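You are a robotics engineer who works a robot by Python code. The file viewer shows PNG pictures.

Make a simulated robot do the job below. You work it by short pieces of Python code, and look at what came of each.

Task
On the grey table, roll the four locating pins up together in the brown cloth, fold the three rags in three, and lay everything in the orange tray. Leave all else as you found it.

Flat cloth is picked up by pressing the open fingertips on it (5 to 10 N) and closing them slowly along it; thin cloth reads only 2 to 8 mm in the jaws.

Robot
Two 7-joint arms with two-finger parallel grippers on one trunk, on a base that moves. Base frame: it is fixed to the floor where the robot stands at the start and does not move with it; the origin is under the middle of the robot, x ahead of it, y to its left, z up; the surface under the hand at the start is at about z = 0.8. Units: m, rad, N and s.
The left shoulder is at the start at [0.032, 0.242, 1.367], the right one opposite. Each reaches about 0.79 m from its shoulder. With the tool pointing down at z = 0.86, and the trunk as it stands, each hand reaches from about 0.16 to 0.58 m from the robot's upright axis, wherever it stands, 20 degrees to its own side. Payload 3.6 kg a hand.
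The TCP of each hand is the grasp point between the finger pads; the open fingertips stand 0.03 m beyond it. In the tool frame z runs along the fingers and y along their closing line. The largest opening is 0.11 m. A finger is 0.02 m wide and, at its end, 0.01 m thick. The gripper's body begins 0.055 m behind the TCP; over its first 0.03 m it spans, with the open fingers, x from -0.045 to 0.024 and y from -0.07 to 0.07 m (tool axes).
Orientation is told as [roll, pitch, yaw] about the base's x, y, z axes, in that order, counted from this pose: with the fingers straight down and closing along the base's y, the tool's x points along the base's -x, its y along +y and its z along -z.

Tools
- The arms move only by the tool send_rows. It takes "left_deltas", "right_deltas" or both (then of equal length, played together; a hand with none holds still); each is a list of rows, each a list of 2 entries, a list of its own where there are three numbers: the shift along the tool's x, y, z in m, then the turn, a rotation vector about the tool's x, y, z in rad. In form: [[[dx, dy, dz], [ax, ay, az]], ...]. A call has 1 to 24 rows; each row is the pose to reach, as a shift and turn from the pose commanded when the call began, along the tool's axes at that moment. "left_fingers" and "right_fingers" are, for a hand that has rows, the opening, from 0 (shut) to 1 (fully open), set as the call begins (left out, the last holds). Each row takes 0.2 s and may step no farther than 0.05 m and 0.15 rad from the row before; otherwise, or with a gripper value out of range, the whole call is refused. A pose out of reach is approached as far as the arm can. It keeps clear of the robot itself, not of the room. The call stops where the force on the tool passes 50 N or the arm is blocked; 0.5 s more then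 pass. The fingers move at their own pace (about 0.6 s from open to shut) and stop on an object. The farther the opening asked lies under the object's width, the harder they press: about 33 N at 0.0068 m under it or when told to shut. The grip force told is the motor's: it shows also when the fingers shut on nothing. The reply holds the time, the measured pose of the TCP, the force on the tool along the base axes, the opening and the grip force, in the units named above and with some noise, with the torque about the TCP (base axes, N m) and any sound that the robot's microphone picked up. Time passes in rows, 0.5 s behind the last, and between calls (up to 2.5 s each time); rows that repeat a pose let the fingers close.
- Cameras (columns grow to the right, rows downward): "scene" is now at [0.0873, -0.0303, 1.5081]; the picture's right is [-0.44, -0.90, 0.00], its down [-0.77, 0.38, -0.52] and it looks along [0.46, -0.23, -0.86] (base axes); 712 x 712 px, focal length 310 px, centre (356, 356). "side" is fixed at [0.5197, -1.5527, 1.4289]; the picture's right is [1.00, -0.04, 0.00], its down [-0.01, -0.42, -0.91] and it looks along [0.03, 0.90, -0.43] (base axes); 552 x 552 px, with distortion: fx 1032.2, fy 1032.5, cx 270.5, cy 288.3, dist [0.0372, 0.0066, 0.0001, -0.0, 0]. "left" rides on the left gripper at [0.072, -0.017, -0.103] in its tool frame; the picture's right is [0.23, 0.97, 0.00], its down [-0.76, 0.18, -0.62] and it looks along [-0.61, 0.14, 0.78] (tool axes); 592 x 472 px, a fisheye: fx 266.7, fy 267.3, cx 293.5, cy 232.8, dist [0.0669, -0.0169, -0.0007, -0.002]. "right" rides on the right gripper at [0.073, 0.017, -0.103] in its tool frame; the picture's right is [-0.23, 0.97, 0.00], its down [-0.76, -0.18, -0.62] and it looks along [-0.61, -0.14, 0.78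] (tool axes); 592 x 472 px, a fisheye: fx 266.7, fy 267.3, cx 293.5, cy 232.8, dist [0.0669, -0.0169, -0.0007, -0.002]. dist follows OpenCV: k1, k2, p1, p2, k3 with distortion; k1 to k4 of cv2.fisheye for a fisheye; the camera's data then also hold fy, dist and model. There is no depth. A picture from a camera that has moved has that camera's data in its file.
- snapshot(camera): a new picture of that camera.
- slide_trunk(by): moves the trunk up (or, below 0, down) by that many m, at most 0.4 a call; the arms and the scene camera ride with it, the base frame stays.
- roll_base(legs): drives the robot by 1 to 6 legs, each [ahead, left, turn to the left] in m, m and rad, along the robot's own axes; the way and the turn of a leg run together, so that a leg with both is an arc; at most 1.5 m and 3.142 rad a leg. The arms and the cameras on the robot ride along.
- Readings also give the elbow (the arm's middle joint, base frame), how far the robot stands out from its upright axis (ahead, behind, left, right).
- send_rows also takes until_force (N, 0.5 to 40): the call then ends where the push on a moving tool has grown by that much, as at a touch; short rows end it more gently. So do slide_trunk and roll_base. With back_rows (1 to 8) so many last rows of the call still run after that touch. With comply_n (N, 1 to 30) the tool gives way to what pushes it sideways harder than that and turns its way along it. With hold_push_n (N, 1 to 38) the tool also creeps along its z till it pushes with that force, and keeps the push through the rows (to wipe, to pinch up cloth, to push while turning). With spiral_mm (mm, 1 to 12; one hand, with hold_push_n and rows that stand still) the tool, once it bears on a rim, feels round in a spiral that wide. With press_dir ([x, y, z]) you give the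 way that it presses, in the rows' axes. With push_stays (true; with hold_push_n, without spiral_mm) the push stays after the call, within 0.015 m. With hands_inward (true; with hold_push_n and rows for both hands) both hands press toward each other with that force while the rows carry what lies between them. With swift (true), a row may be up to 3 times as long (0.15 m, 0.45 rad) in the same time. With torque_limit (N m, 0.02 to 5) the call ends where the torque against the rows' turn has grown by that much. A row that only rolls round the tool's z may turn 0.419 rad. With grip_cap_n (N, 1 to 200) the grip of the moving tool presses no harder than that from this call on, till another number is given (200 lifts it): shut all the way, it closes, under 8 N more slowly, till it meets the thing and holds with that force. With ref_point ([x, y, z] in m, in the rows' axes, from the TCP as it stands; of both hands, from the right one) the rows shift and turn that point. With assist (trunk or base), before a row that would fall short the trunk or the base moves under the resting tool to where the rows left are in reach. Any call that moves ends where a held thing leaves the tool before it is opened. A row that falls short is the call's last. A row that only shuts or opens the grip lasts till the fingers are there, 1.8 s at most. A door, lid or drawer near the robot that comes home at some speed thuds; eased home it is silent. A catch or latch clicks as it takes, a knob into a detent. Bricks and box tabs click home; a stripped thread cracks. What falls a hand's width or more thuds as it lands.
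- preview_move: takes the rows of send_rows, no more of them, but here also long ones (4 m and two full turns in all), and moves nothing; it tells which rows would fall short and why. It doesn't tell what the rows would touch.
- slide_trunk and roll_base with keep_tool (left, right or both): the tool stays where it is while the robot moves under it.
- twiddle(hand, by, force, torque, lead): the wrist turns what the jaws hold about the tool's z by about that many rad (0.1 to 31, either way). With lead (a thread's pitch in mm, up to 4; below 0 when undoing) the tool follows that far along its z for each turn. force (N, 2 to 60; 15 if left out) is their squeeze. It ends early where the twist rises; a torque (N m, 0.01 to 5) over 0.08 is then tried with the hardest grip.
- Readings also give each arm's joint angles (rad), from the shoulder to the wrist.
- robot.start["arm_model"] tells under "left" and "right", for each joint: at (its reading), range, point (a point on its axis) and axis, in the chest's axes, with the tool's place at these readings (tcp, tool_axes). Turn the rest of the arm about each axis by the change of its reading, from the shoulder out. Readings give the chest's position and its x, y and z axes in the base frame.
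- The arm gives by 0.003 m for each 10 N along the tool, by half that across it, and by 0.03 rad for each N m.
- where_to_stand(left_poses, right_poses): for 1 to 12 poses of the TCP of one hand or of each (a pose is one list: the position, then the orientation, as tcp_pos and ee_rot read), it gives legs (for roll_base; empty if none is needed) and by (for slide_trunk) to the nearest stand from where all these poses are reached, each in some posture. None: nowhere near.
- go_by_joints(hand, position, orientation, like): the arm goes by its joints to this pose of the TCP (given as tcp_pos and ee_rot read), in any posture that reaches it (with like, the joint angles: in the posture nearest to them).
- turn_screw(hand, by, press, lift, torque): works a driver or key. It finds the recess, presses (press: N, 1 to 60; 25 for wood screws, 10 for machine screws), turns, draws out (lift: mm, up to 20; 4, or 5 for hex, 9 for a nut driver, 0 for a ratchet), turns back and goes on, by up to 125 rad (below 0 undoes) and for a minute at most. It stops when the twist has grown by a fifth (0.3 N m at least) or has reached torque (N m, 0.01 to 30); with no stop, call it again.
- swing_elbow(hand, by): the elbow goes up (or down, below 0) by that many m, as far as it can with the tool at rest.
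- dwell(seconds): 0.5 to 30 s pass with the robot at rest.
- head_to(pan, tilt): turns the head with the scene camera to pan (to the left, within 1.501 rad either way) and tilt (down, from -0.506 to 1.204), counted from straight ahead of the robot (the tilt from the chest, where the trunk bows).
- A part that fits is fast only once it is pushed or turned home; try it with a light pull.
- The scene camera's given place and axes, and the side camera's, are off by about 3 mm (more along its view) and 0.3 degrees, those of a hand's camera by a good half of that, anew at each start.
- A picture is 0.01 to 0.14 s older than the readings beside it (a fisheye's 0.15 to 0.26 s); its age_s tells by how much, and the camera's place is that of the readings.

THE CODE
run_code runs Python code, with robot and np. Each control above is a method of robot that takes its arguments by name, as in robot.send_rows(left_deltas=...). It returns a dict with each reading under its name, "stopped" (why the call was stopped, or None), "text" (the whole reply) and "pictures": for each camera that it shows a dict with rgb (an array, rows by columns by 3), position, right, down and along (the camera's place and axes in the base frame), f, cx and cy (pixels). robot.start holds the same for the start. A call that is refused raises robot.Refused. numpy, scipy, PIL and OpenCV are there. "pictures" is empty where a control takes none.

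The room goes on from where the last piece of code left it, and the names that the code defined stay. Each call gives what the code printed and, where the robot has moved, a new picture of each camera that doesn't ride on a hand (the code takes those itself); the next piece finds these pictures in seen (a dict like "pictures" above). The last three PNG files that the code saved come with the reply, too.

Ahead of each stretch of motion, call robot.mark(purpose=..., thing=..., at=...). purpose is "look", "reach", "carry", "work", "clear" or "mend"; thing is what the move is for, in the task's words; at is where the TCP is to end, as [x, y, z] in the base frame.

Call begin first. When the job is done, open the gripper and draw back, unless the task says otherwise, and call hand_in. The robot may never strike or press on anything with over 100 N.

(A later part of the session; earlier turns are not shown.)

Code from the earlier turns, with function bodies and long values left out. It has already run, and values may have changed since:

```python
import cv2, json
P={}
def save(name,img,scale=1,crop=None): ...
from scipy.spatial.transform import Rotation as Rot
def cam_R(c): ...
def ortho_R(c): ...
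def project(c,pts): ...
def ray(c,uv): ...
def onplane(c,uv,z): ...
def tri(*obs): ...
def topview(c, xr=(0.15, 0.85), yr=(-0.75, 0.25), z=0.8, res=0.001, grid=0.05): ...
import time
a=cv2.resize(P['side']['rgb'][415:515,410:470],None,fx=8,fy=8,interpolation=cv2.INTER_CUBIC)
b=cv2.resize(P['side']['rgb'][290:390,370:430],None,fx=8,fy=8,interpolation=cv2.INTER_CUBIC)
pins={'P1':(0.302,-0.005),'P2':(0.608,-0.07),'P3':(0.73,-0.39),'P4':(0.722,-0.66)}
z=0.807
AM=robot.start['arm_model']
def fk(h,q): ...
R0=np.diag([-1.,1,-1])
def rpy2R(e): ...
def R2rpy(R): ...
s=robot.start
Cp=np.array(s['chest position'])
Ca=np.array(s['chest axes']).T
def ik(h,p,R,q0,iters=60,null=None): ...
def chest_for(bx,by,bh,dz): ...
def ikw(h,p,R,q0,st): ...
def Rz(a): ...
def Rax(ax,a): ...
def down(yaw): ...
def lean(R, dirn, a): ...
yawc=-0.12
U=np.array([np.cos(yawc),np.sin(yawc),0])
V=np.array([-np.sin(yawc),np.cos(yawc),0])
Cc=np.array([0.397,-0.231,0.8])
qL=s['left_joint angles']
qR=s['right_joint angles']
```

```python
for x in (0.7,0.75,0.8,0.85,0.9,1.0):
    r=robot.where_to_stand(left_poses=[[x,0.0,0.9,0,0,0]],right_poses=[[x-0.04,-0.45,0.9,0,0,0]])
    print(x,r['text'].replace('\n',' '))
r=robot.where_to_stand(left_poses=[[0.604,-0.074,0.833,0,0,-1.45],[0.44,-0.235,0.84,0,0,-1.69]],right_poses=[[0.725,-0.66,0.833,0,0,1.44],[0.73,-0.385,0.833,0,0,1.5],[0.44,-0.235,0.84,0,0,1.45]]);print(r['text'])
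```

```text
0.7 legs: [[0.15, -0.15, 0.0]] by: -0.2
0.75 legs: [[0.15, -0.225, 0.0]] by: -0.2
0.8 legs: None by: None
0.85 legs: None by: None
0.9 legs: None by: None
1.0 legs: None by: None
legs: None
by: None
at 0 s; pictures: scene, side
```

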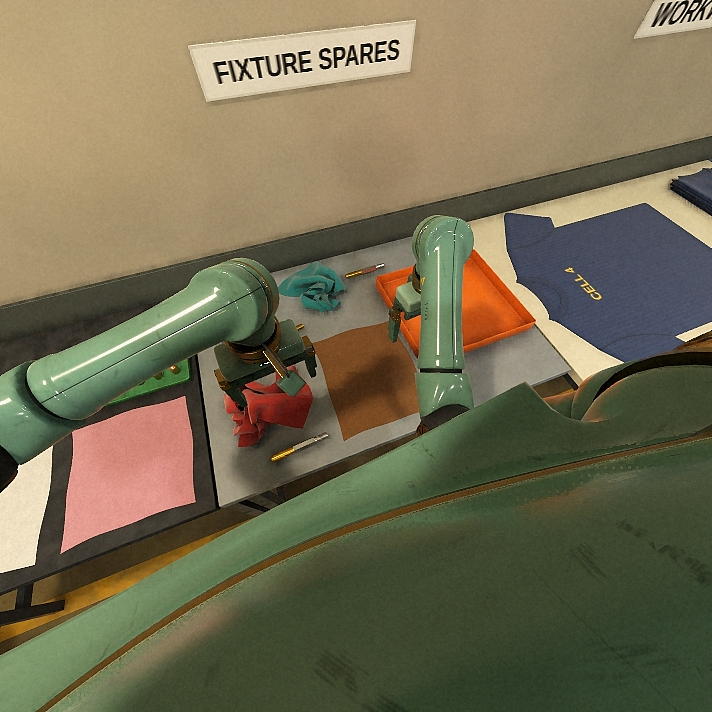

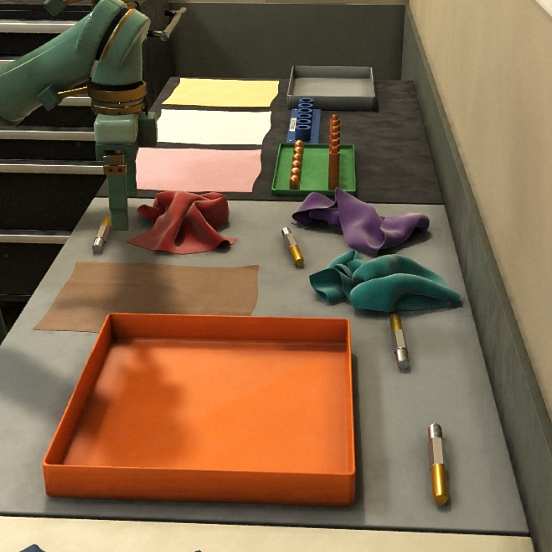

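```python
from scipy.interpolate import CubicHermiteSpline, PchipInterpolator
S={'last':robot.start}
def upd(r):
    if 'left_tcp_pos' in r: S['last']=r
    return r
def pose(h,r=None):
    r=r or S['last']; return np.array(r[h+'_tcp_pos'],float), rpy2R(r[h+'_ee_rot'])
CMD={'left':None,'right':None}
def cur(h): return CMD[h] if CMD[h] is not None else pose(h)
def _sample(start,wps,ns):
    p0,Rs=start; t=np.r_[0,np.cumsum(ns)]
    rv=[np.zeros(3)]
    for w in wps:
        v=Rot.from_matrix(w[1]@Rs.T).as_rotvec(); a=np.linalg.norm(v)
        if a>1e-6:
            v2=v/a*(a-2*np.pi)
            if np.linalg.norm(v2-rv[-1])<np.linalg.norm(v-rv[-1]): v=v2
        rv.append(v)
    Y=np.hstack([np.array([p0]+[np.array(w[0],float) for w in wps]),np.array(rv)])
    d=PchipInterpolator(t,Y).derivative()(t); d[0]=0.4*(Y[1]-Y[0])/(t[1]-t[0]); d[-1]=0.3*(Y[-1]-Y[-2])/(t[-1]-t[-2])
    Z=CubicHermiteSpline(t,Y,d)(np.arange(1,t[-1]+1))
    return [(z[:3],Rot.from_rotvec(z[3:]).as_matrix()@Rs) for z in Z]
def ang(A,B): return np.linalg.norm(Rot.from_matrix(A@B.T).as_rotvec())
def plan(L=None,R=None,v=0.036,w=0.11,ns=None):
    W={h:x for h,x in (('left',L),('right',R)) if x is not None}
    N=len(next(iter(W.values()))); v=np.broadcast_to(v,N)
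    n=np.ones(N,int)
    for h,x in W.items():
        pr=cur(h)
        for i,q in enumerate(x):
            n[i]=max(n[i],int(np.ceil(max(np.linalg.norm(np.array(q[0])-pr[0])/v[i],ang(q[1],pr[1])/w)-1e-6))); pr=q
    if ns is not None: n=np.maximum(n,ns)
    while True:
        out={h:_sample(cur(h),x,n) for h,x in W.items()}; bad=set(); t=np.cumsum(n)
        for h,ps in out.items():
            pr=cur(h)
            for k,q in enumerate(ps):
                if np.linalg.norm(q[0]-pr[0])>0.049 or ang(q[1],pr[1])>0.147: bad.add(int(np.searchsorted(t,k+1)))
                pr=q
        if not bad: return out
        for i in bad: n[i]+=1
def to_rows(start,ps):
    p0,Rs=start
    return [[[float(a) for a in Rs.T@(p-p0)],[float(a) for a in Rot.from_matrix(Rs.T@R).as_rotvec()]] for p,R in ps]
def brief(r):
    o='t=%.1f stop=%s'%(r.get('clock',-1),r.get('stopped'))
    for h in ('left','right'):
        o+='\n %s p=%s rpy=%s F=%s w=%.4f g=%.1f q=%s el=%s'%(h[0],np.round(r[h+'_tcp_pos'],4).tolist(),np.array(r[h+'_ee_rot']),np.array(r[h+'_ft_force']),r[h+'_grip_width'],r[h+'_grasp_force'],np.round(r[h+'_joint angles'],2),np.round(r[h+'_elbow'],2))
    known=('clock','left_','right_','trunk travel','robot x','stands out','chest ','head pan')
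    ex=[l for l in r['text'].split('\n') if not l.startswith(known)]
    if ex: o+='\n  '+' | '.join(ex)
    return o
def prev(pl):
    n=len(next(iter(pl.values()))); idx=list(range(n)) if n<=24 else sorted(set(np.linspace(0,n-1,24).round().astype(int)))
    kw={h+'_deltas':to_rows(cur(h),[ps[i] for i in idx]) for h,ps in pl.items()}
    r=robot.preview_move(**kw); print('preview n=%d:'%n,r['text']); return r
def run(pl,lf=None,rf=None,quiet=False,track=False,**kw):
    n=len(next(iter(pl.values()))); k=int(np.ceil(n/24)); cuts=np.linspace(0,n,k+1).round().astype(int)
    for a,b in zip(cuts[:-1],cuts[1:]):
        args={h+'_deltas':to_rows(cur(h),ps[a:b]) for h,ps in pl.items()}
        if lf is not None and a==0: args['left_fingers']=float(np.clip(lf/0.11,0,1))
        if rf is not None and a==0: args['right_fingers']=float(np.clip(rf/0.11,0,1))
        t0=time.time(); r=upd(robot.send_rows(**args,**kw))
        for h,ps in pl.items():
            m=pose(h)
            CMD[h]=ps[b-1] if (r['stopped'] is None and 'hold_push_n' not in kw and (track or (np.linalg.norm(m[0]-ps[b-1][0])<0.0015 and ang(m[1],ps[b-1][1])<0.012))) else None
        if r['stopped']: break
    if not quiet or r['stopped']: print(brief(r),'(wall %.0fs)'%(time.time()-t0))
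    return r
def go(L=None,R=None,lf=None,rf=None,v=0.036,w=0.11,ns=None,**kw):
    return run(plan(L,R,v,w,ns),lf,rf,**kw)
def hold(hands,n=1,lf=None,rf=None,**kw):
    return run({h:[cur(h)]*n for h in hands},lf,rf,**kw)
def snap(*cs):
    for c in cs: P[c]=robot.snapshot(camera=c)['pictures'][c]
def A(*a): return np.array(a,float)
def mark(purpose,thing,at): robot.mark(purpose=purpose,thing=thing,at=[float(x) for x in at])
p1=A(0.302,-0.007,0.807); y1=-1.585
pl=plan(L=[(p1+[0,0,0.09],down(y1)),(p1+[0,0,0.025],down(y1))]); prev(pl)
pl=plan(R=[(A(0.45,-0.30,1.05),down(1.5))]); prev(pl)
```

```text
preview n=18: every row is in reach
preview n=14: right hand would fall short: row 3, 4, 5, 6, 7, 8, 9, 10, 11, 12, 13, 14 (row 3: the arm would meet the robot's body; short by 0.008 m and 0.122 rad; another posture of the arm reaches the last pose; with assist the robot looks for a place from which the rows are in reach)
at 0 s; pictures: scene, side
```

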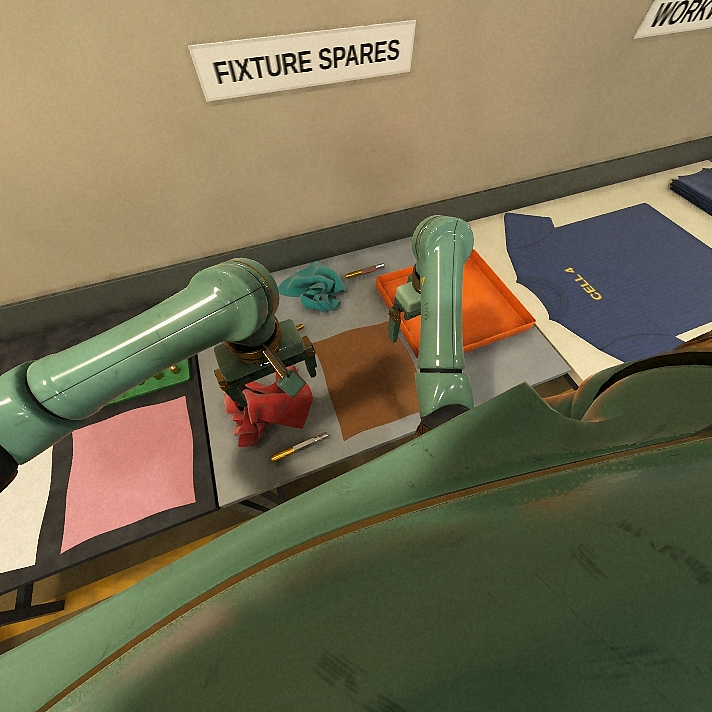

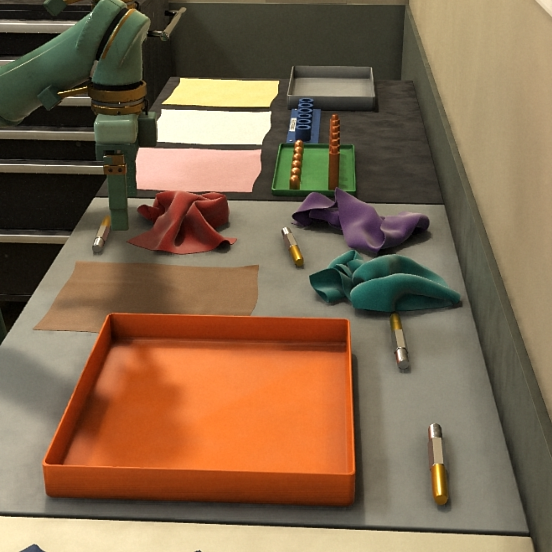

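```python
mark('reach','locating pin',p1+[0,0,0.025])
r=go(L=[(p1+[0,0,0.085],down(y1))],lf=0.04)
snap('left','side')
save('a.png',topview(P['left'],(0.2,0.4),(-0.15,0.15),z=0.808,res=0.0003,grid=0.02))
save('b.png',P['left'],2)
```

```text
t=3.4 stop=None
 l p=[0.3015, -0.0067, 0.8919] rpy=[ 0.    0.   -1.59] F=[0.  0.2 0. ] w=0.0396 g=0.1 q=[ 0.75  0.19 -1.52  1.58  1.28 -1.77  0.38] el=[0.24 0.27 1.13]
 r p=[0.3794, -0.3216, 0.9939] rpy=[ 0.009  0.001 -0.004] F=[0. 0. 0.] w=0.1100 g=0.1 q=[ 0.3  -0.16  0.4   1.88  1.58  2.86  1.36] el=[ 0.14 -0.2   1.07]
  left joints allow a turn about the tool's z of: [3.491, -2.967] (wall 4s)
at 3 s; pictures: scene, side, a.png, b.png
```

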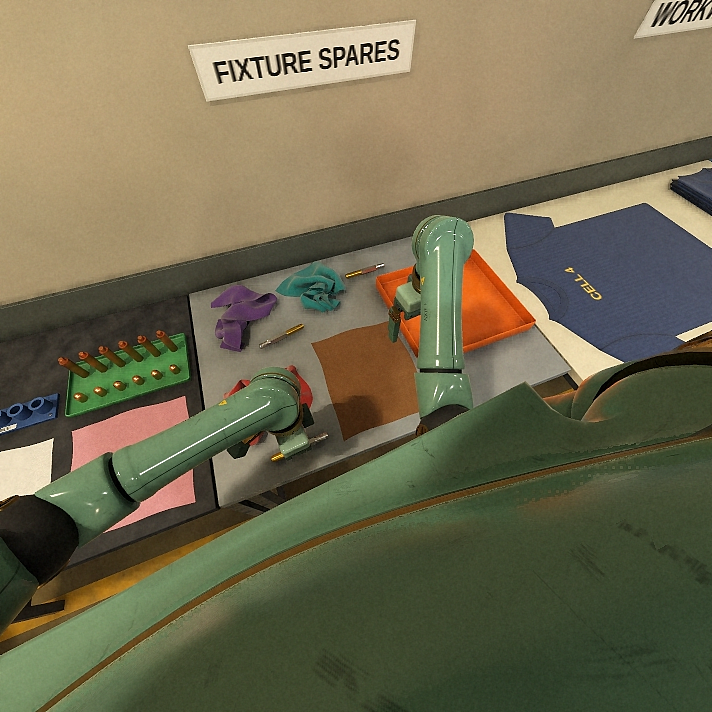

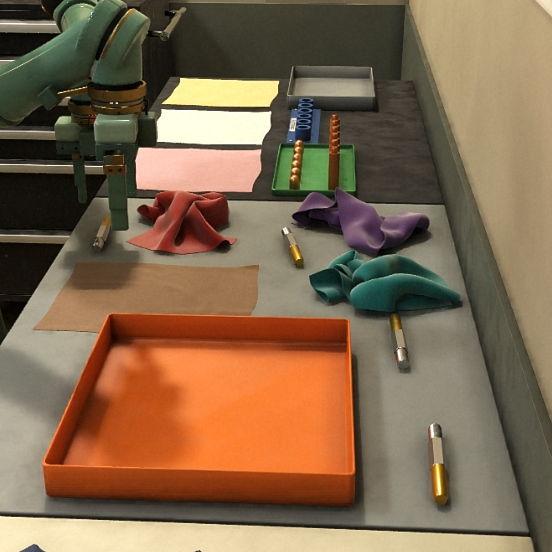

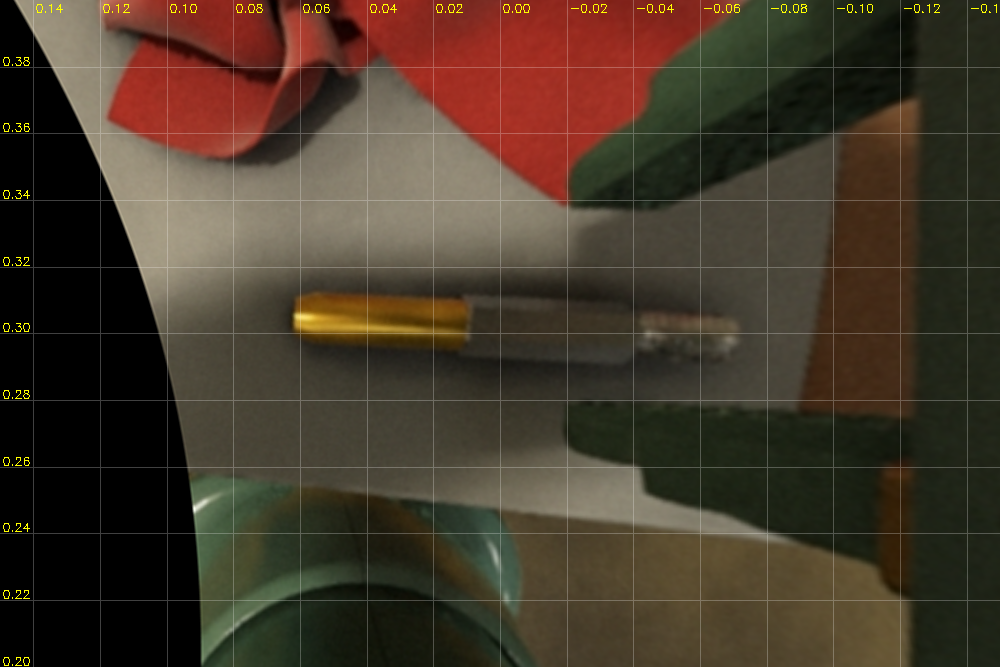

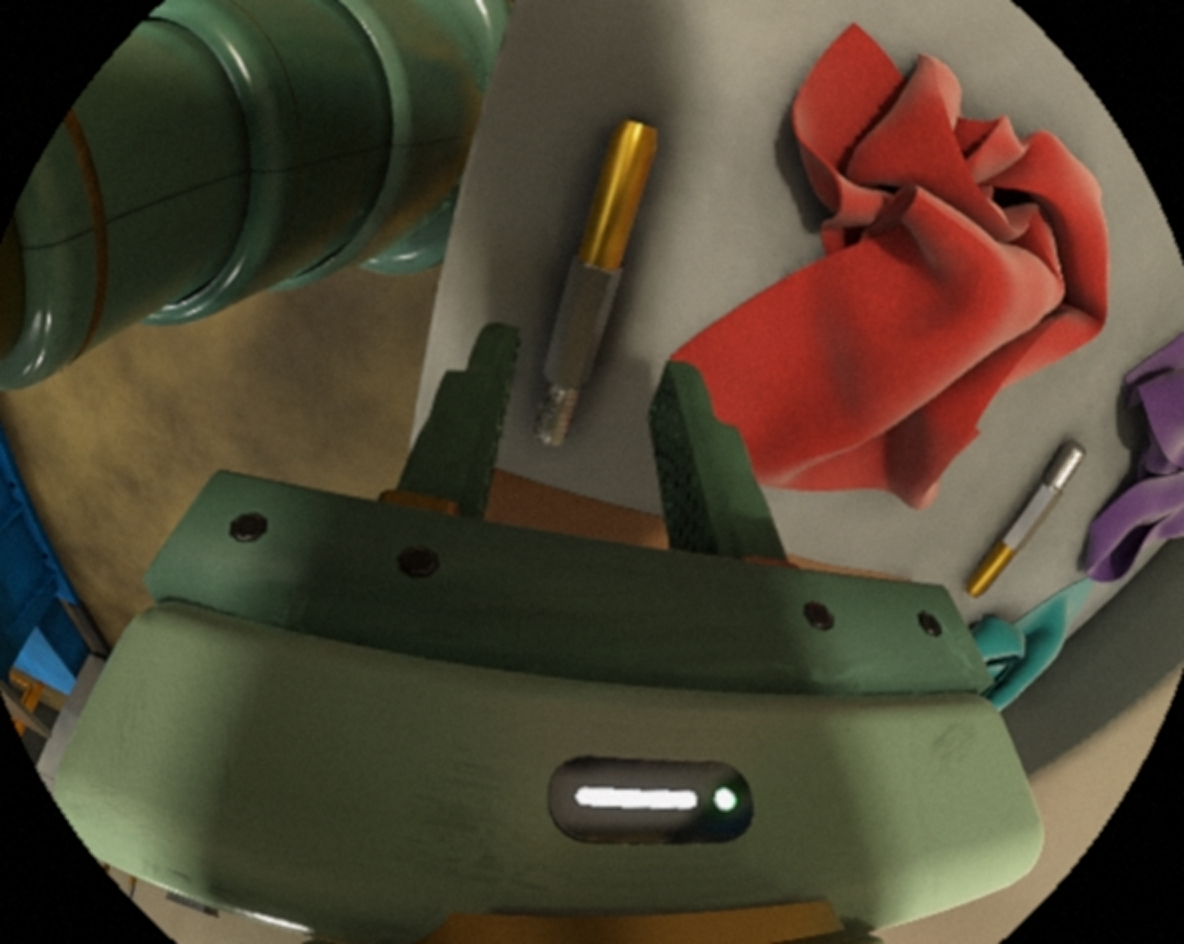

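```python
y1=-1.61
r=go(L=[(A(0.3015,-0.007,0.84),down(y1))],v=0.02)
st=cur('left')
rows=to_rows(st,[(A(0.3015,-0.007,z),down(y1)) for z in (0.837,0.834,0.831,0.828,0.825,0.822)])
r=upd(robot.send_rows(left_deltas=rows,until_force=3)); CMD['left']=None
print(brief(r))
```

```text
t=4.4 stop=None
 l p=[0.3011, -0.0074, 0.8399] rpy=[-0.002  0.002 -1.606] F=[0.1 0.  0.7] w=0.0396 g=0.0 q=[ 0.69  0.14 -1.55  1.39  1.16 -1.59  0.22] el=[0.22 0.26 1.12]
 r p=[0.3794, -0.3216, 0.9939] rpy=[ 0.009  0.001 -0.004] F=[ 0.   0.  -0.1] w=0.1100 g=0.1 q=[ 0.3  -0.16  0.4   1.88  1.58  2.86  1.36] el=[ 0.14 -0.2   1.08]
  left joints allow a turn about the tool's z of: [3.316, -3.142] (wall 1s)
t=6.0 stop=stopped in row 5 (left hand): the force on the tool changed by as much as was asked; the commanded pose now lies on the row's line, as far along as the tool got
 l p=[0.302, -0.0068, 0.8297] rpy=[-0.004  0.    -1.606] F=[-0.3  0.7  1.5] w=0.0397 g=0.2 q=[ 0.68  0.13 -1.55  1.35  1.14 -1.56  0.19] el=[0.22 0.25 1.12]
 r p=[0.3792, -0.3216, 0.9939] rpy=[ 0.007  0.001 -0.004] F=[ 0.  -0.1  0. ] w=0.1100 g=0.0 q=[ 0.3  -0.16  0.4   1.88  1.58  2.86  1.36] el=[ 0.14 -0.2   1.08]
  left joints allow a turn about the tool's z of: [3.316, -3.142] | stopped in row 5 (left hand): the force on the tool changed by as much as was asked; the commanded pose now lies on the row's line, as far along as the tool got
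at 6 s; pictures: scene, side
```

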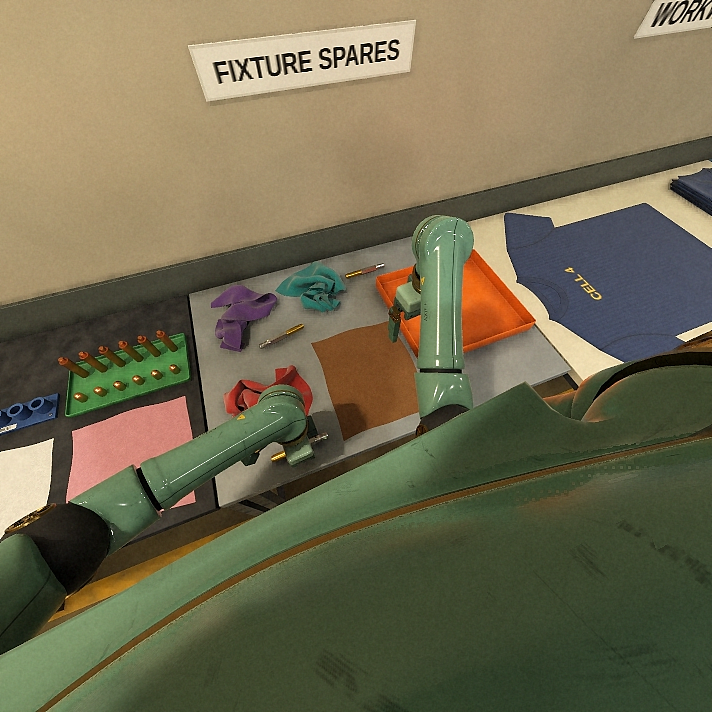

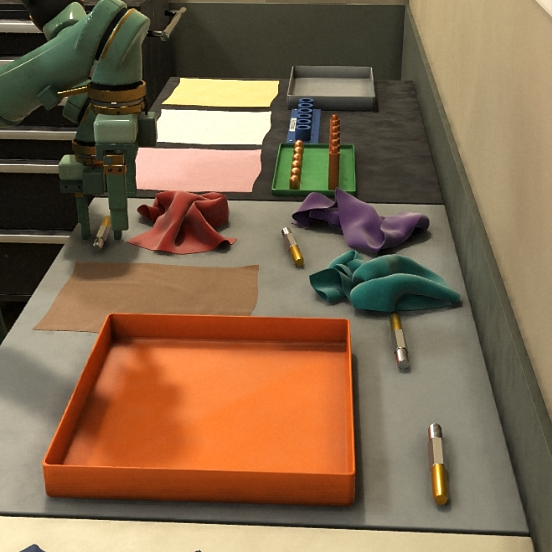

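```python
r=go(L=[(A(0.3015,-0.007,0.8325),down(y1))],lf=0.0,ns=[4])
mark('carry','locating pin',(0.46,-0.24,0.835))
pl=plan(L=[(A(0.305,-0.012,0.89),down(y1)),(A(0.35,-0.03,1.06),down(-1.59))]); prev(pl)
if r['left_grip_width']>0.012:
    r=run(pl)
    r=upd(robot.dwell(seconds=0.5)) if False else r
snap('left'); save('b.png',P['left'],2)
```

```text
t=7.4 stop=None
 l p=[0.3011, -0.0072, 0.8322] rpy=[ 0.004 -0.004 -1.615] F=[ 0.1  0.1 -1.2] w=0.0175 g=33.0 q=[ 0.68  0.14 -1.55  1.37  1.13 -1.56  0.19] el=[0.22 0.26 1.12]
 r p=[0.3795, -0.3216, 0.9939] rpy=[ 0.009  0.001 -0.004] F=[0. 0. 0.] w=0.1100 g=0.0 q=[ 0.3  -0.16  0.4   1.88  1.58  2.86  1.36] el=[ 0.14 -0.2   1.08]
  left joints allow a turn about the tool's z of: [3.316, -3.142] (wall 2s)
preview n=7: every row is in reach
t=9.4 stop=None
 l p=[0.3482, -0.0305, 1.061] rpy=[ 0.005 -0.002 -1.595] F=[ 0.2  0.2 -1.8] w=0.0175 g=32.5 q=[ 1.12  0.14 -1.43  1.74  1.83 -2.12  0.67] el=[0.31 0.26 1.22]
 r p=[0.3795, -0.3217, 0.9938] rpy=[ 0.007  0.001 -0.004] F=[ 0.  -0.1  0.1] w=0.1100 g=0.0 q=[ 0.3  -0.16  0.4   1.88  1.58  2.86  1.36] el=[ 0.14 -0.2   1.08]
  left joints allow a turn about the tool's z of: [3.84, -2.443] (wall 2s)
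at 9 s; pictures: scene, side, b.png
```

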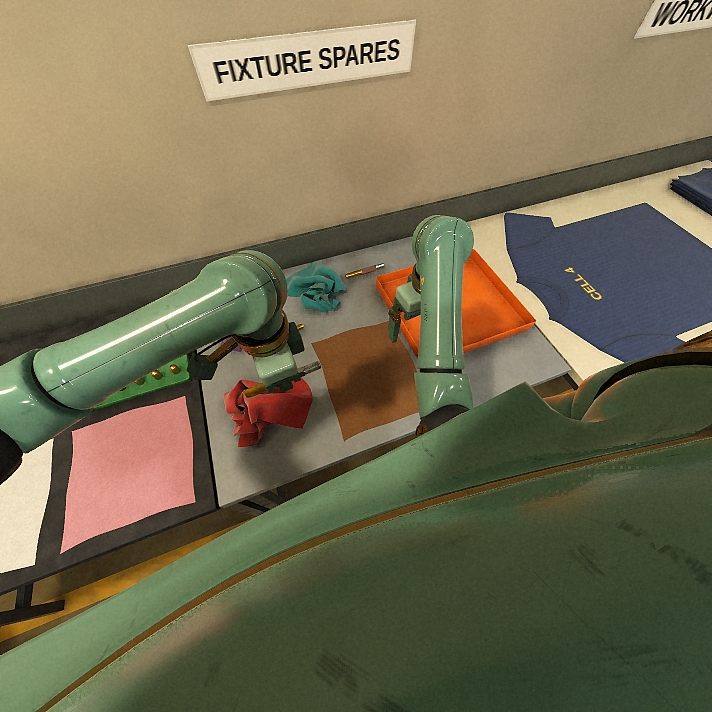

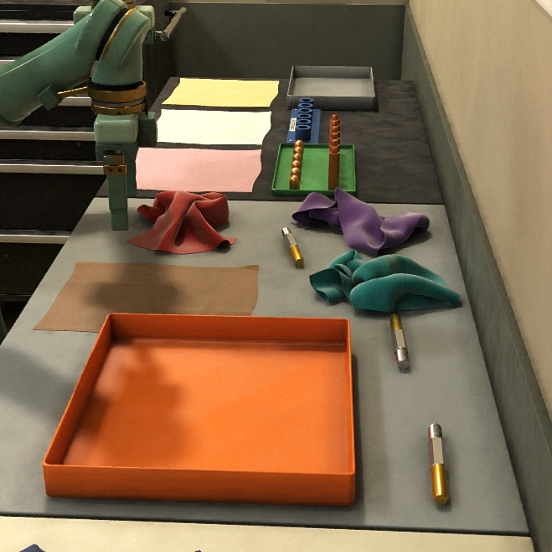

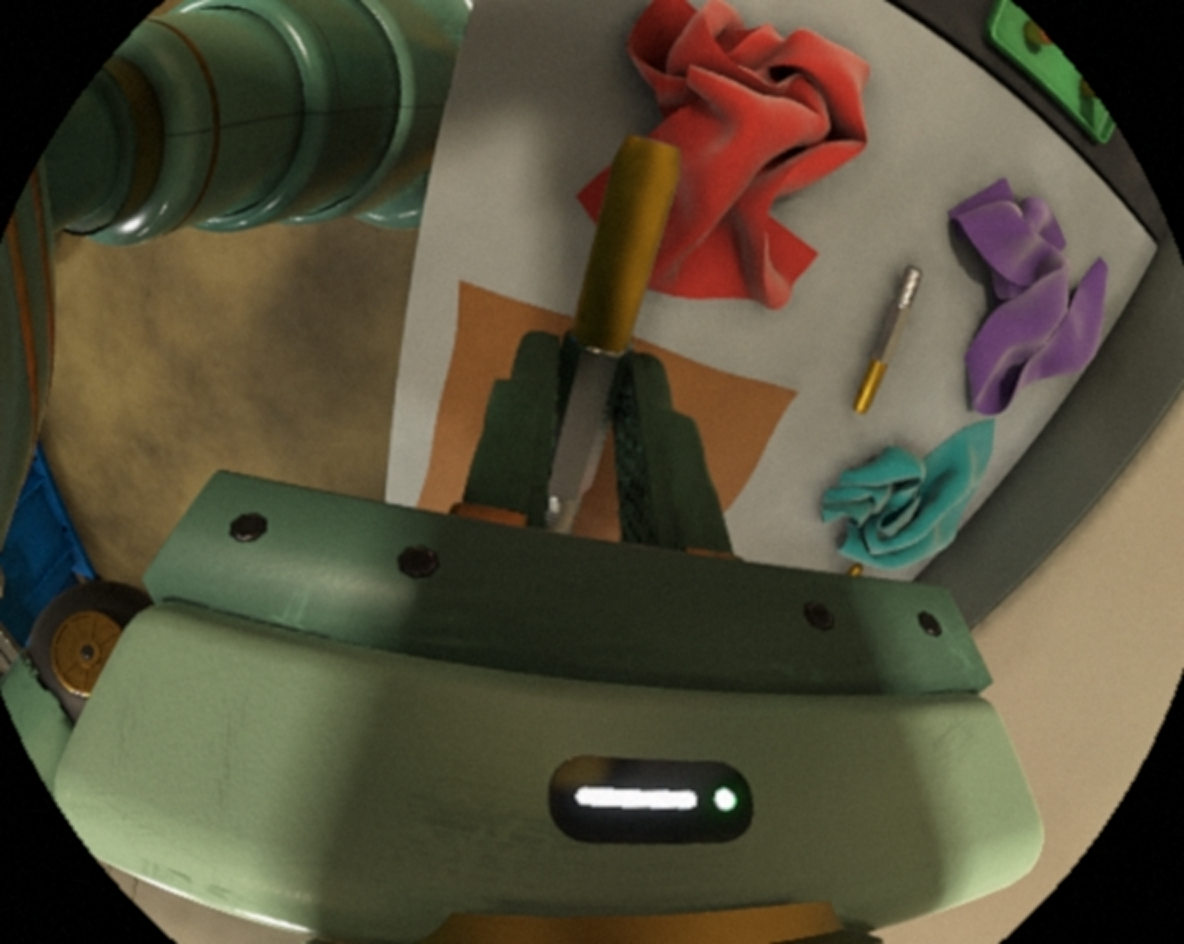

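```python
for uv in [(40/2,450/2),(92/2,578/2),(5/2,560/2)]:
    print([onplane(P['left'],uv,z) for z in (0.0,0.2,0.5)])
st0=chest_for(0.002,0,0.002,0)
qm=np.array(S['last']['left_joint angles']); print(qm)
for seed in ([1.1,0.3,-1.4,1.7,1.8,-2.1,0.6],[1.1,0.3,1.4,1.7,-1.8,2.1,-0.6],[0.9,0.6,-1.0,1.4,1.8,2.1,0],[0.8,0.8,-0.9,1.4,2.4,2.1,0]):
    q,e,el=ikw('right',A(0.45,-0.26,1.10),down(1.55),seed,st0); print(q,e,el)
r=robot.start; print(fk('right',[0,0,0,0.04,0,0,0])[0], fk('right',[0,0.8,0,0.04,0,0,0])[0],fk('left',[0,0.8,0,0.04,0,0,0])[0])
```

```text
[array([-1.579, -1.216,  0.   ]), array([-1.251, -1.   ,  0.2  ]), array([-0.758, -0.676,  0.5  ])]
[array([-1.696, -2.034,  0.   ]), array([-1.348, -1.677,  0.2  ]), array([-0.825, -1.143,  0.5  ])]
[array([-2.558, -2.19 ,  0.   ]), array([-2.061, -1.806,  0.2  ]), array([-1.317, -1.232,  0.5  ])]
[ 1.119  0.138 -1.428  1.742  1.826 -2.117  0.668]
[ 1.095  0.84  -1.126  1.773  1.957 -2.075 -0.005] 0.0 [ 0.238 -0.456  1.267]
[ 0.94   0.772 -0.901  1.773 -2.824  2.278  1.557] 0.0 [ 0.232 -0.442  1.234]
[ 0.683 -0.401  0.479  1.738  1.14   2.862 -0.302] 0.021355510386878204 [ 0.23  -0.132  1.15 ]
[ 0.716  0.567 -0.519  1.773  2.736  2.837  0.945] 0.0 [ 0.223 -0.397  1.173]
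[ 0.039 -0.242 -0.79 ] [ 0.039 -0.809 -0.551] [ 0.039  0.809 -0.551]
at 9 s; pictures: none, as the robot has not moved
```

```python
mark('reach','locating pin',(0.725,-0.66,0.833))
r=upd(robot.go_by_joints(hand='right',position=[0.46,-0.26,1.10],orientation=[0,0,1.55],like=[1.095,0.84,-1.126,1.773,1.957,-2.075,-0.005])); CMD['right']=None
print(brief(r))
```

```text
t=15.9 stop=None
 l p=[0.3482, -0.0304, 1.0608] rpy=[ 0.005 -0.002 -1.595] F=[ 0.1  0.2 -1.8] w=0.0175 g=33.2 q=[ 1.12  0.14 -1.43  1.74  1.83 -2.12  0.67] el=[0.31 0.26 1.22]
 r p=[0.4601, -0.2601, 1.0999] rpy=[ 0.    -0.002  1.546] F=[-0.2 -0.2 -0.2] w=0.1100 g=0.0 q=[ 1.13  0.82 -1.15  1.73  1.96 -2.06 -0.03] el=[ 0.24 -0.45  1.27]
at 16 s; pictures: scene, side
```

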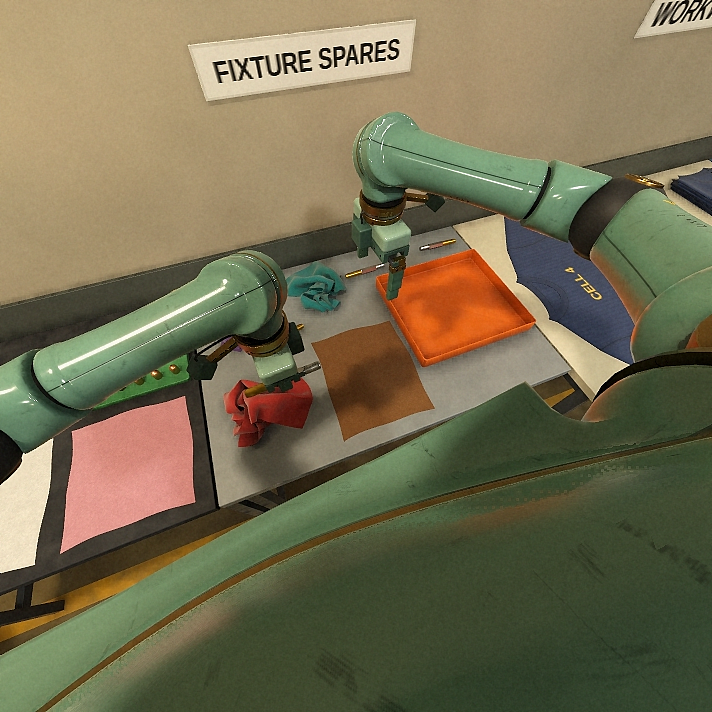

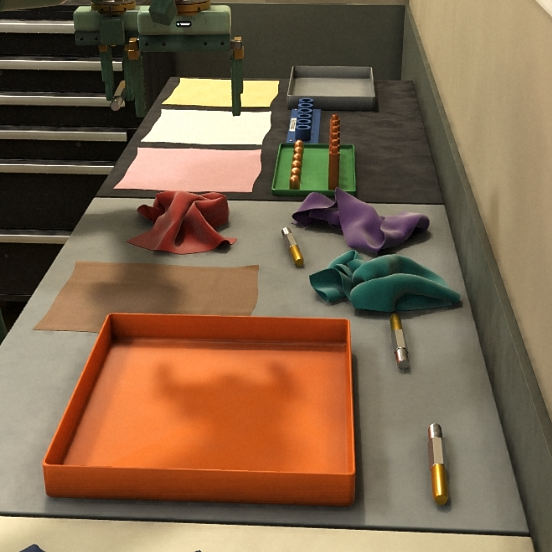

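```python
qL=S['last']['left_joint angles']; qR=S['last']['right_joint angles']
snap('scene','side','right'); P0={k:P[k] for k in P}
for bx,by,bh,dz in [(0.115,-0.26,-0.09,-0.17),(0.115,-0.26,0.0,-0.17),(0.115,-0.25,0.05,-0.17)]:
    st=chest_for(bx,by,bh,dz); print(bx,by,bh,dz)
    for n,h,p,yw,q0 in [('P2','left',(0.604,-0.074),-1.45,qL),('pl','left',(0.45,-0.237),-1.69,qL),('P3','right',(0.73,-0.385),1.52,qR),('P4','right',(0.725,-0.66),1.44,qR),('pl','right',(0.45,-0.237),1.45,qR)]:
        o=[]
        for t in (0,10,20):
            R=lean(down(yw),(-1,0),np.radians(t))
            q,e,el=ikw(h,A(p[0],p[1],0.808)-0.024*R[:,2],R,q0,st); o.append(round(e,3))
        print('  ',n,h,o,q,el)
save('a.png',topview(P['scene'])); save('b.png',topview(P['right'],(0.2,0.85),(-0.75,0.05),z=0.803,res=0.0007))
```

```text
0.115 -0.26 -0.09 -0.17
   P2 left [0.0, 0.0, 0.0] [ 0.835  0.779 -1.177  1.828  1.195 -1.619  0.116] [0.365 0.161 1.037]
   pl left [0.0, 0.0, 0.0] [ 0.935  0.398 -1.588  2.08   1.257 -2.082  0.744] [0.408 0.051 1.011]
   P3 right [0.039, 0.006, 0.0] [ 1.096  0.043 -1.128  0.772  1.13  -1.391 -0.519] [ 0.402 -0.516  1.056]
   P4 right [0.043, 0.011, 0.0] [ 1.052  0.463 -0.888  0.718  1.301 -1.297 -1.043] [ 0.367 -0.645  1.061]
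   pl right [0.0, 0.0, 0.0] [ 0.913  0.096 -1.567  1.828  1.236 -2.071  0.816] [ 0.363 -0.526  0.997]
0.115 -0.26 0.0 -0.17
   P2 left [0.0, 0.0, 0.0] [ 0.865  0.651 -1.179  1.736  1.194 -1.638  0.041] [0.348 0.15  1.027]
   pl left [0.0, 0.0, 0.0] [ 0.928  0.32  -1.575  2.016  1.243 -2.064  0.645] [0.383 0.052 1.006]
   P3 right [0.019, 0.0, 0.0] [ 1.044  0.21  -1.106  0.978  1.143 -1.47  -0.396] [ 0.415 -0.541  1.043]
   P4 right [0.024, 0.0, 0.0] [ 0.955  0.643 -0.863  0.923  1.332 -1.328 -0.93 ] [ 0.366 -0.671  1.053]
   pl right [0.0, 0.0, 0.0] [ 0.912  0.172 -1.559  1.892  1.258 -2.109  0.909] [ 0.385 -0.526  0.998]
0.115 -0.25 0.05 -0.17
   P2 left [0.0, 0.0, 0.0] [ 0.886  0.557 -1.19   1.676  1.188 -1.656  0.02 ] [0.343 0.146 1.021]
   pl left [0.0, 0.0, 0.0] [ 0.929  0.245 -1.575  1.955  1.24  -2.056  0.602] [0.372 0.052 1.003]
   P3 right [0.005, 0.0, 0.0] [ 1.013  0.319 -1.089  1.086  1.161 -1.499 -0.351] [ 0.421 -0.55   1.039]
   P4 right [0.016, 0.0, 0.0] [ 0.906  0.743 -0.845  0.989  1.365 -1.318 -0.917] [ 0.366 -0.674  1.055]
   pl right [0.0, 0.0, 0.0] [ 0.901  0.246 -1.548  1.956  1.264 -2.131  0.954] [ 0.396 -0.526  0.997]
at 16 s; pictures: a.png, b.png
```

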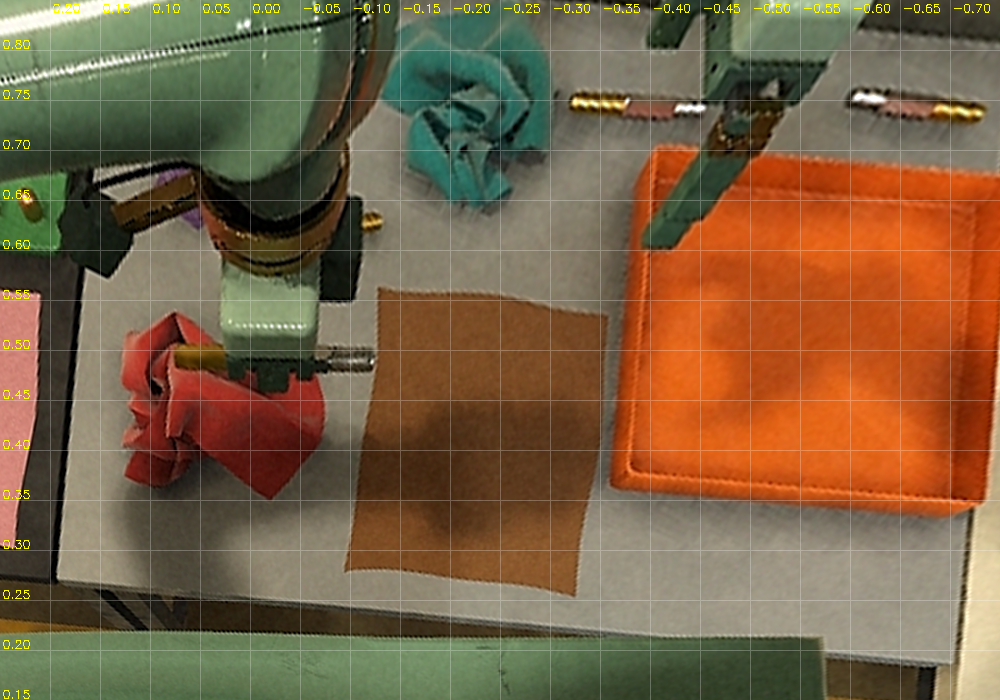

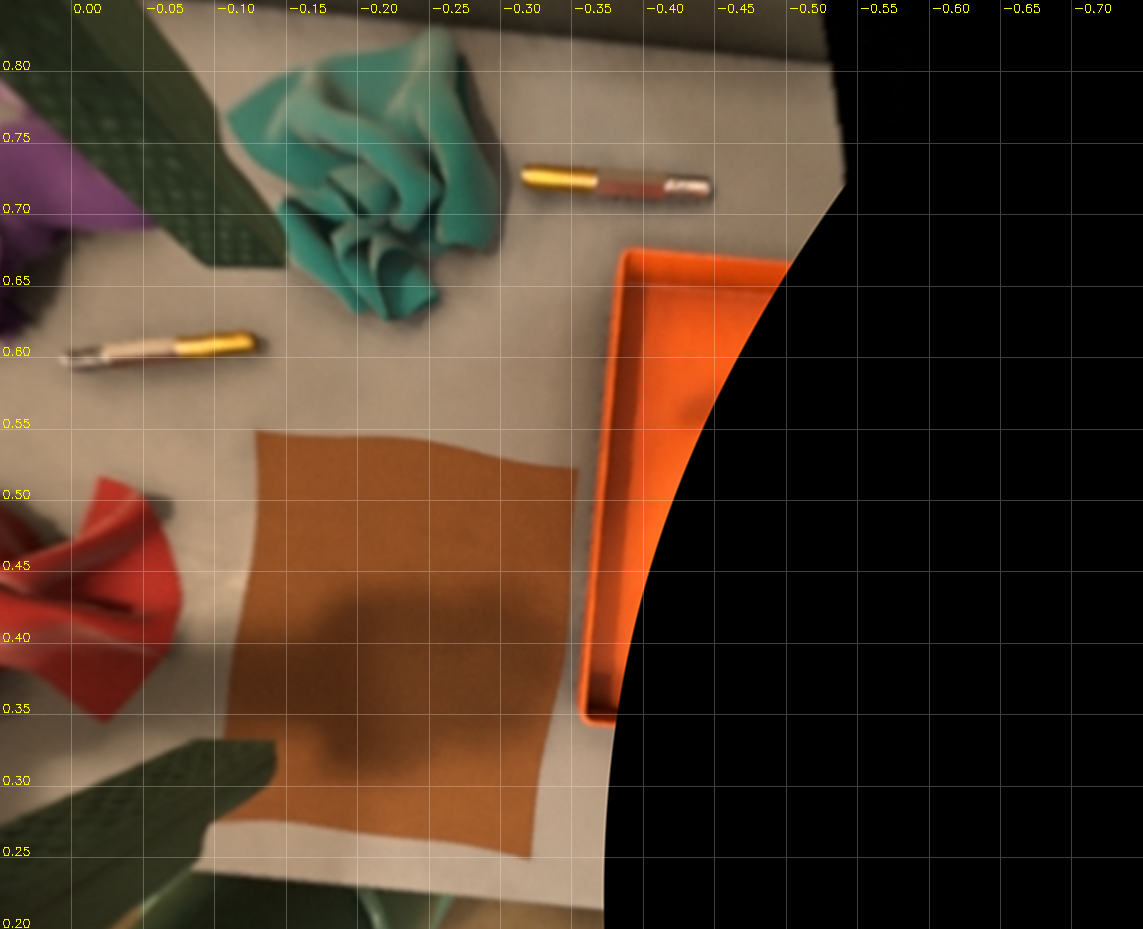

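```python
c=P['left']
for uv in [(70,235),(130,243),(200,228),(240,229),(290,220),(335,220),(400,228)]:
    o,d=ray(c,(uv[0]/2,uv[1]/2)); t=-(o[:2]@d[:2])/(d[:2]@d[:2]); p=o+t*d; print(uv,p,np.hypot(*p[:2]))
# front points of rings (in the plane y=0)
for uv in [(125,130),(163,130),(215,130),(300,120),(330,120),(410,110)]:
    o,d=ray(c,(uv[0]/2,uv[1]/2)); 
    print(uv,[o+d*(x-o[0])/d[0] for x in (0.06,0.08,0.1)])
```

```text
(70, 235) [ 0.015 -0.05   0.894] 0.05211724764374
(130, 243) [ 0.027 -0.072  0.848] 0.07719905650749652
(200, 228) [ 0.036 -0.085  0.77 ] 0.09236877727789904
(240, 229) [ 0.049 -0.098  0.726] 0.10966213240543234
(290, 220) [ 0.061 -0.109  0.65 ] 0.12525948377823048
(335, 220) [ 0.083 -0.125  0.584] 0.14987365971687236
(400, 228) [ 0.142 -0.145  0.518] 0.2026182583413898
(125, 130) [array([0.06 , 0.012, 0.876]), array([0.08 , 0.015, 0.898]), array([0.1  , 0.017, 0.919])]
(163, 130) [array([0.06 , 0.006, 0.838]), array([0.08 , 0.009, 0.862]), array([0.1  , 0.011, 0.886])]
(215, 130) [array([ 0.06 , -0.003,  0.775]), array([0.08 , 0.   , 0.803]), array([0.1  , 0.004, 0.832])]
(300, 120) [array([ 0.06 , -0.01 ,  0.628]), array([ 0.08 , -0.006,  0.667]), array([ 0.1  , -0.002,  0.706])]
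(330, 120) [array([ 0.06 , -0.016,  0.554]), array([ 0.08 , -0.012,  0.598]), array([ 0.1  , -0.008,  0.643])]
(410, 110) [array([ 0.06 , -0.02 ,  0.241]), array([ 0.08 , -0.016,  0.309]), array([ 0.1  , -0.011,  0.376])]
at 16 s; pictures: none, as the robot has not moved
```

```python
mark('carry','locating pin',(0.447,-0.24,0.835))
r=upd(robot.slide_trunk(by=-0.15)); CMD['left']=CMD['right']=None
print(brief(r)); print(r['chest position'],r['chest axes'],r['stands out'])
r=upd(robot.roll_base(legs=[[0.11,-0.26,0.0]]))
print(brief(r)); print(r['robot x, y, heading'],r['chest position'],r['chest axes'],r['stands out'])
snap('left','right'); save('a.png',P['left'],2)
save('b.png',topview(P['left'],(0.2,0.65),(-0.45,0.05),z=0.801,res=0.0005))
```

```text
t=18.3 stop=None
 l p=[0.348, -0.03, 0.9121] rpy=[ 0.007  0.    -1.592] F=[ 0.   0.4 -1.8] w=0.0175 g=33.3 q=[ 1.54  0.13 -1.79  1.85  1.85 -1.67  0.67] el=[0.37 0.25 1.16]
 r p=[0.4596, -0.2599, 0.9511] rpy=[0.    0.    1.548] F=[-0.2 -0.3  0.2] w=0.1100 g=0.1 q=[ 1.31  0.92 -1.32  1.87  1.96 -1.93  0.  ] el=[ 0.26 -0.47  1.14]
[0.0434, 0.0001, 1.2174] [[0.9926, 0.0, -0.1213], [0.0, 1.0, 0.0], [0.1213, 0.0, 0.9926]] [0.53, 0.28, 0.32, 0.54]
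t=20.5 stop=None
 l p=[0.46, -0.2904, 0.9114] rpy=[ 0.006  0.    -1.592] F=[ 0.1  0.3 -2. ] w=0.0175 g=33.0 q=[ 1.53  0.13 -1.78  1.85  1.85 -1.67  0.67] el=[ 0.48 -0.01  1.16]
 r p=[0.5711, -0.5203, 0.9506] rpy=[0.    0.    1.546] F=[-0.1 -0.4  0.1] w=0.1100 g=0.1 q=[ 1.31  0.92 -1.32  1.87  1.96 -1.93  0.  ] el=[ 0.37 -0.73  1.14]
[0.1092, -0.2608, -0.001] [0.1557, -0.2599, 1.2174] [[0.9926, -0.0014, -0.1216], [0.0013, 1.0, -0.0006], [0.1216, 0.0004, 0.9926]] [0.53, 0.31, 0.32, 0.54]
at 20 s; pictures: scene, side, a.png, b.png
```

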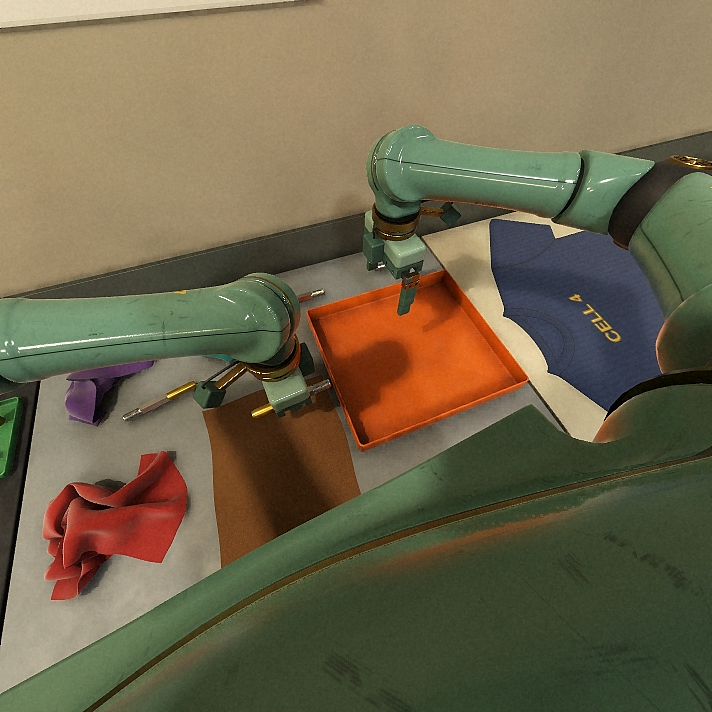

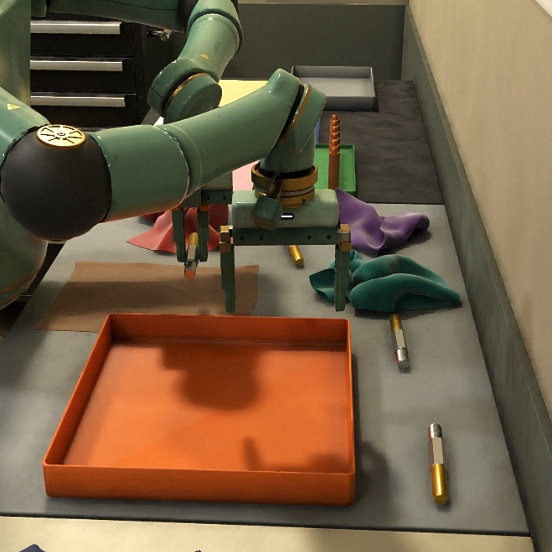

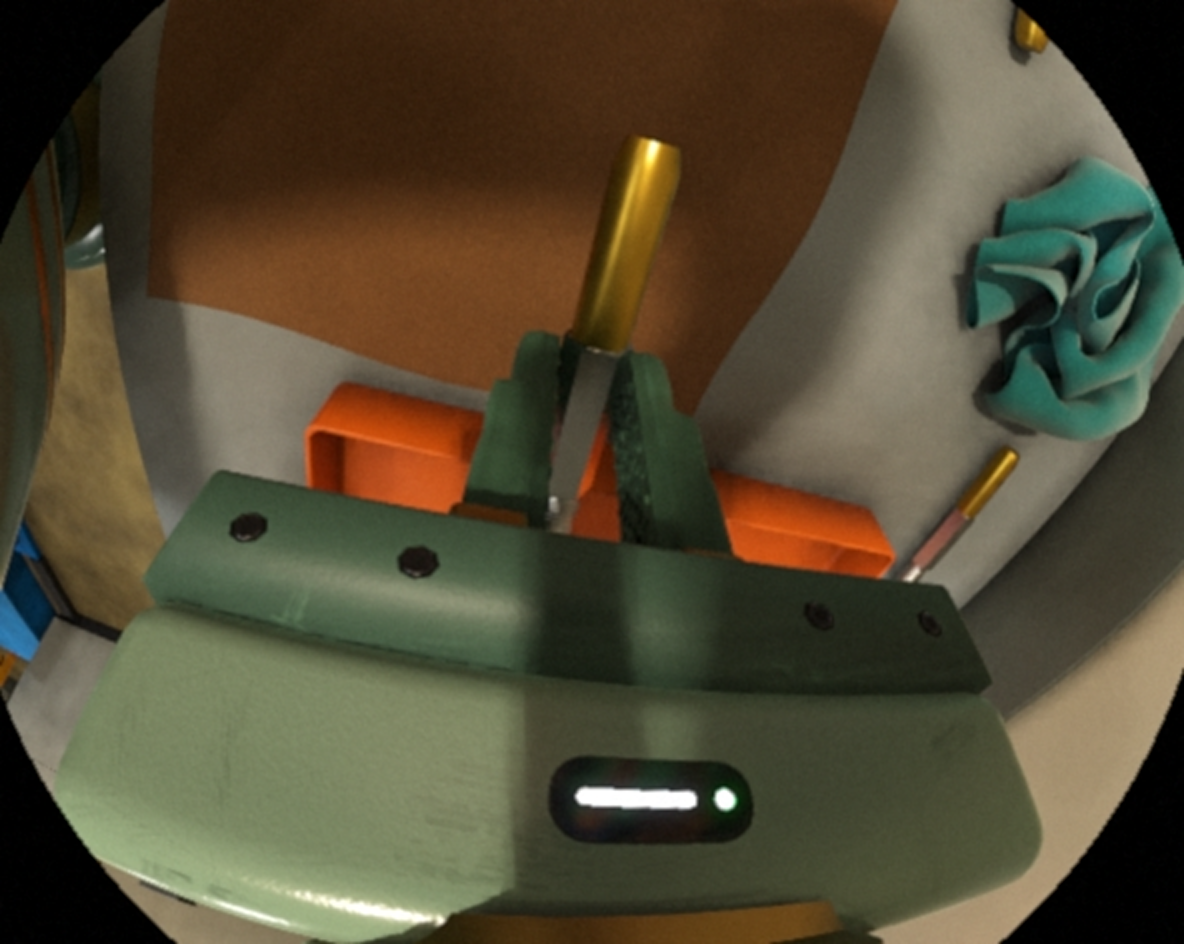

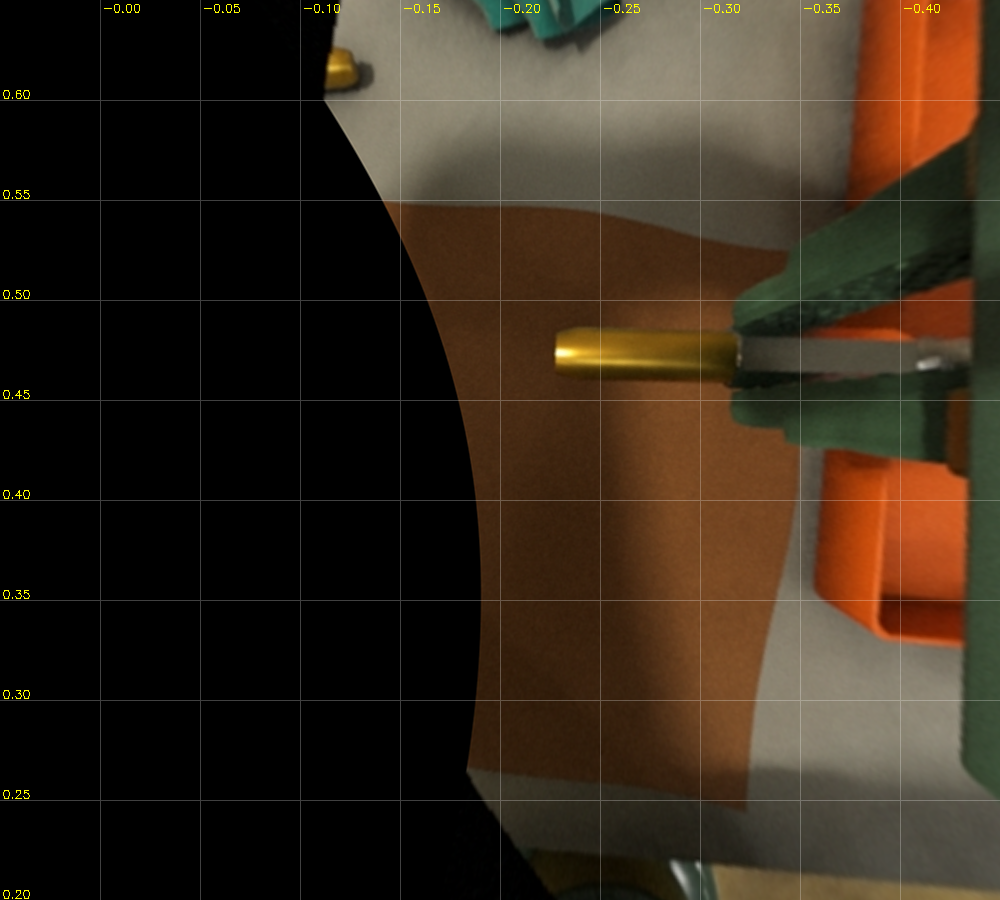

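```python
yawc=-0.115; U=np.array([np.cos(yawc),np.sin(yawc),0]); V=np.array([-np.sin(yawc),np.cos(yawc),0])
Z=A(0,0,1)
colR=A(0.432,-0.2355,0); colF=colR-0.033*U
RL=down(yawc-np.pi/2); RR=down(yawc+np.pi/2)
p4=A(0.725,-0.661,0.808); y4=np.pi/2-0.12
for t in (0,8):
    R4=lean(down(y4),(-1,0),np.radians(t))
    pl=plan(L=[(colR-0.002*V+0.87*Z,RL),(colR-0.002*V+0.84*Z,RL)],R=[(p4-0.09*R4[:,2],R4),(p4-0.024*R4[:,2],R4)]); prev(pl)
```

```text
preview n=8: every row is in reach
preview n=8: every row is in reach
at 20 s; pictures: scene, side
```

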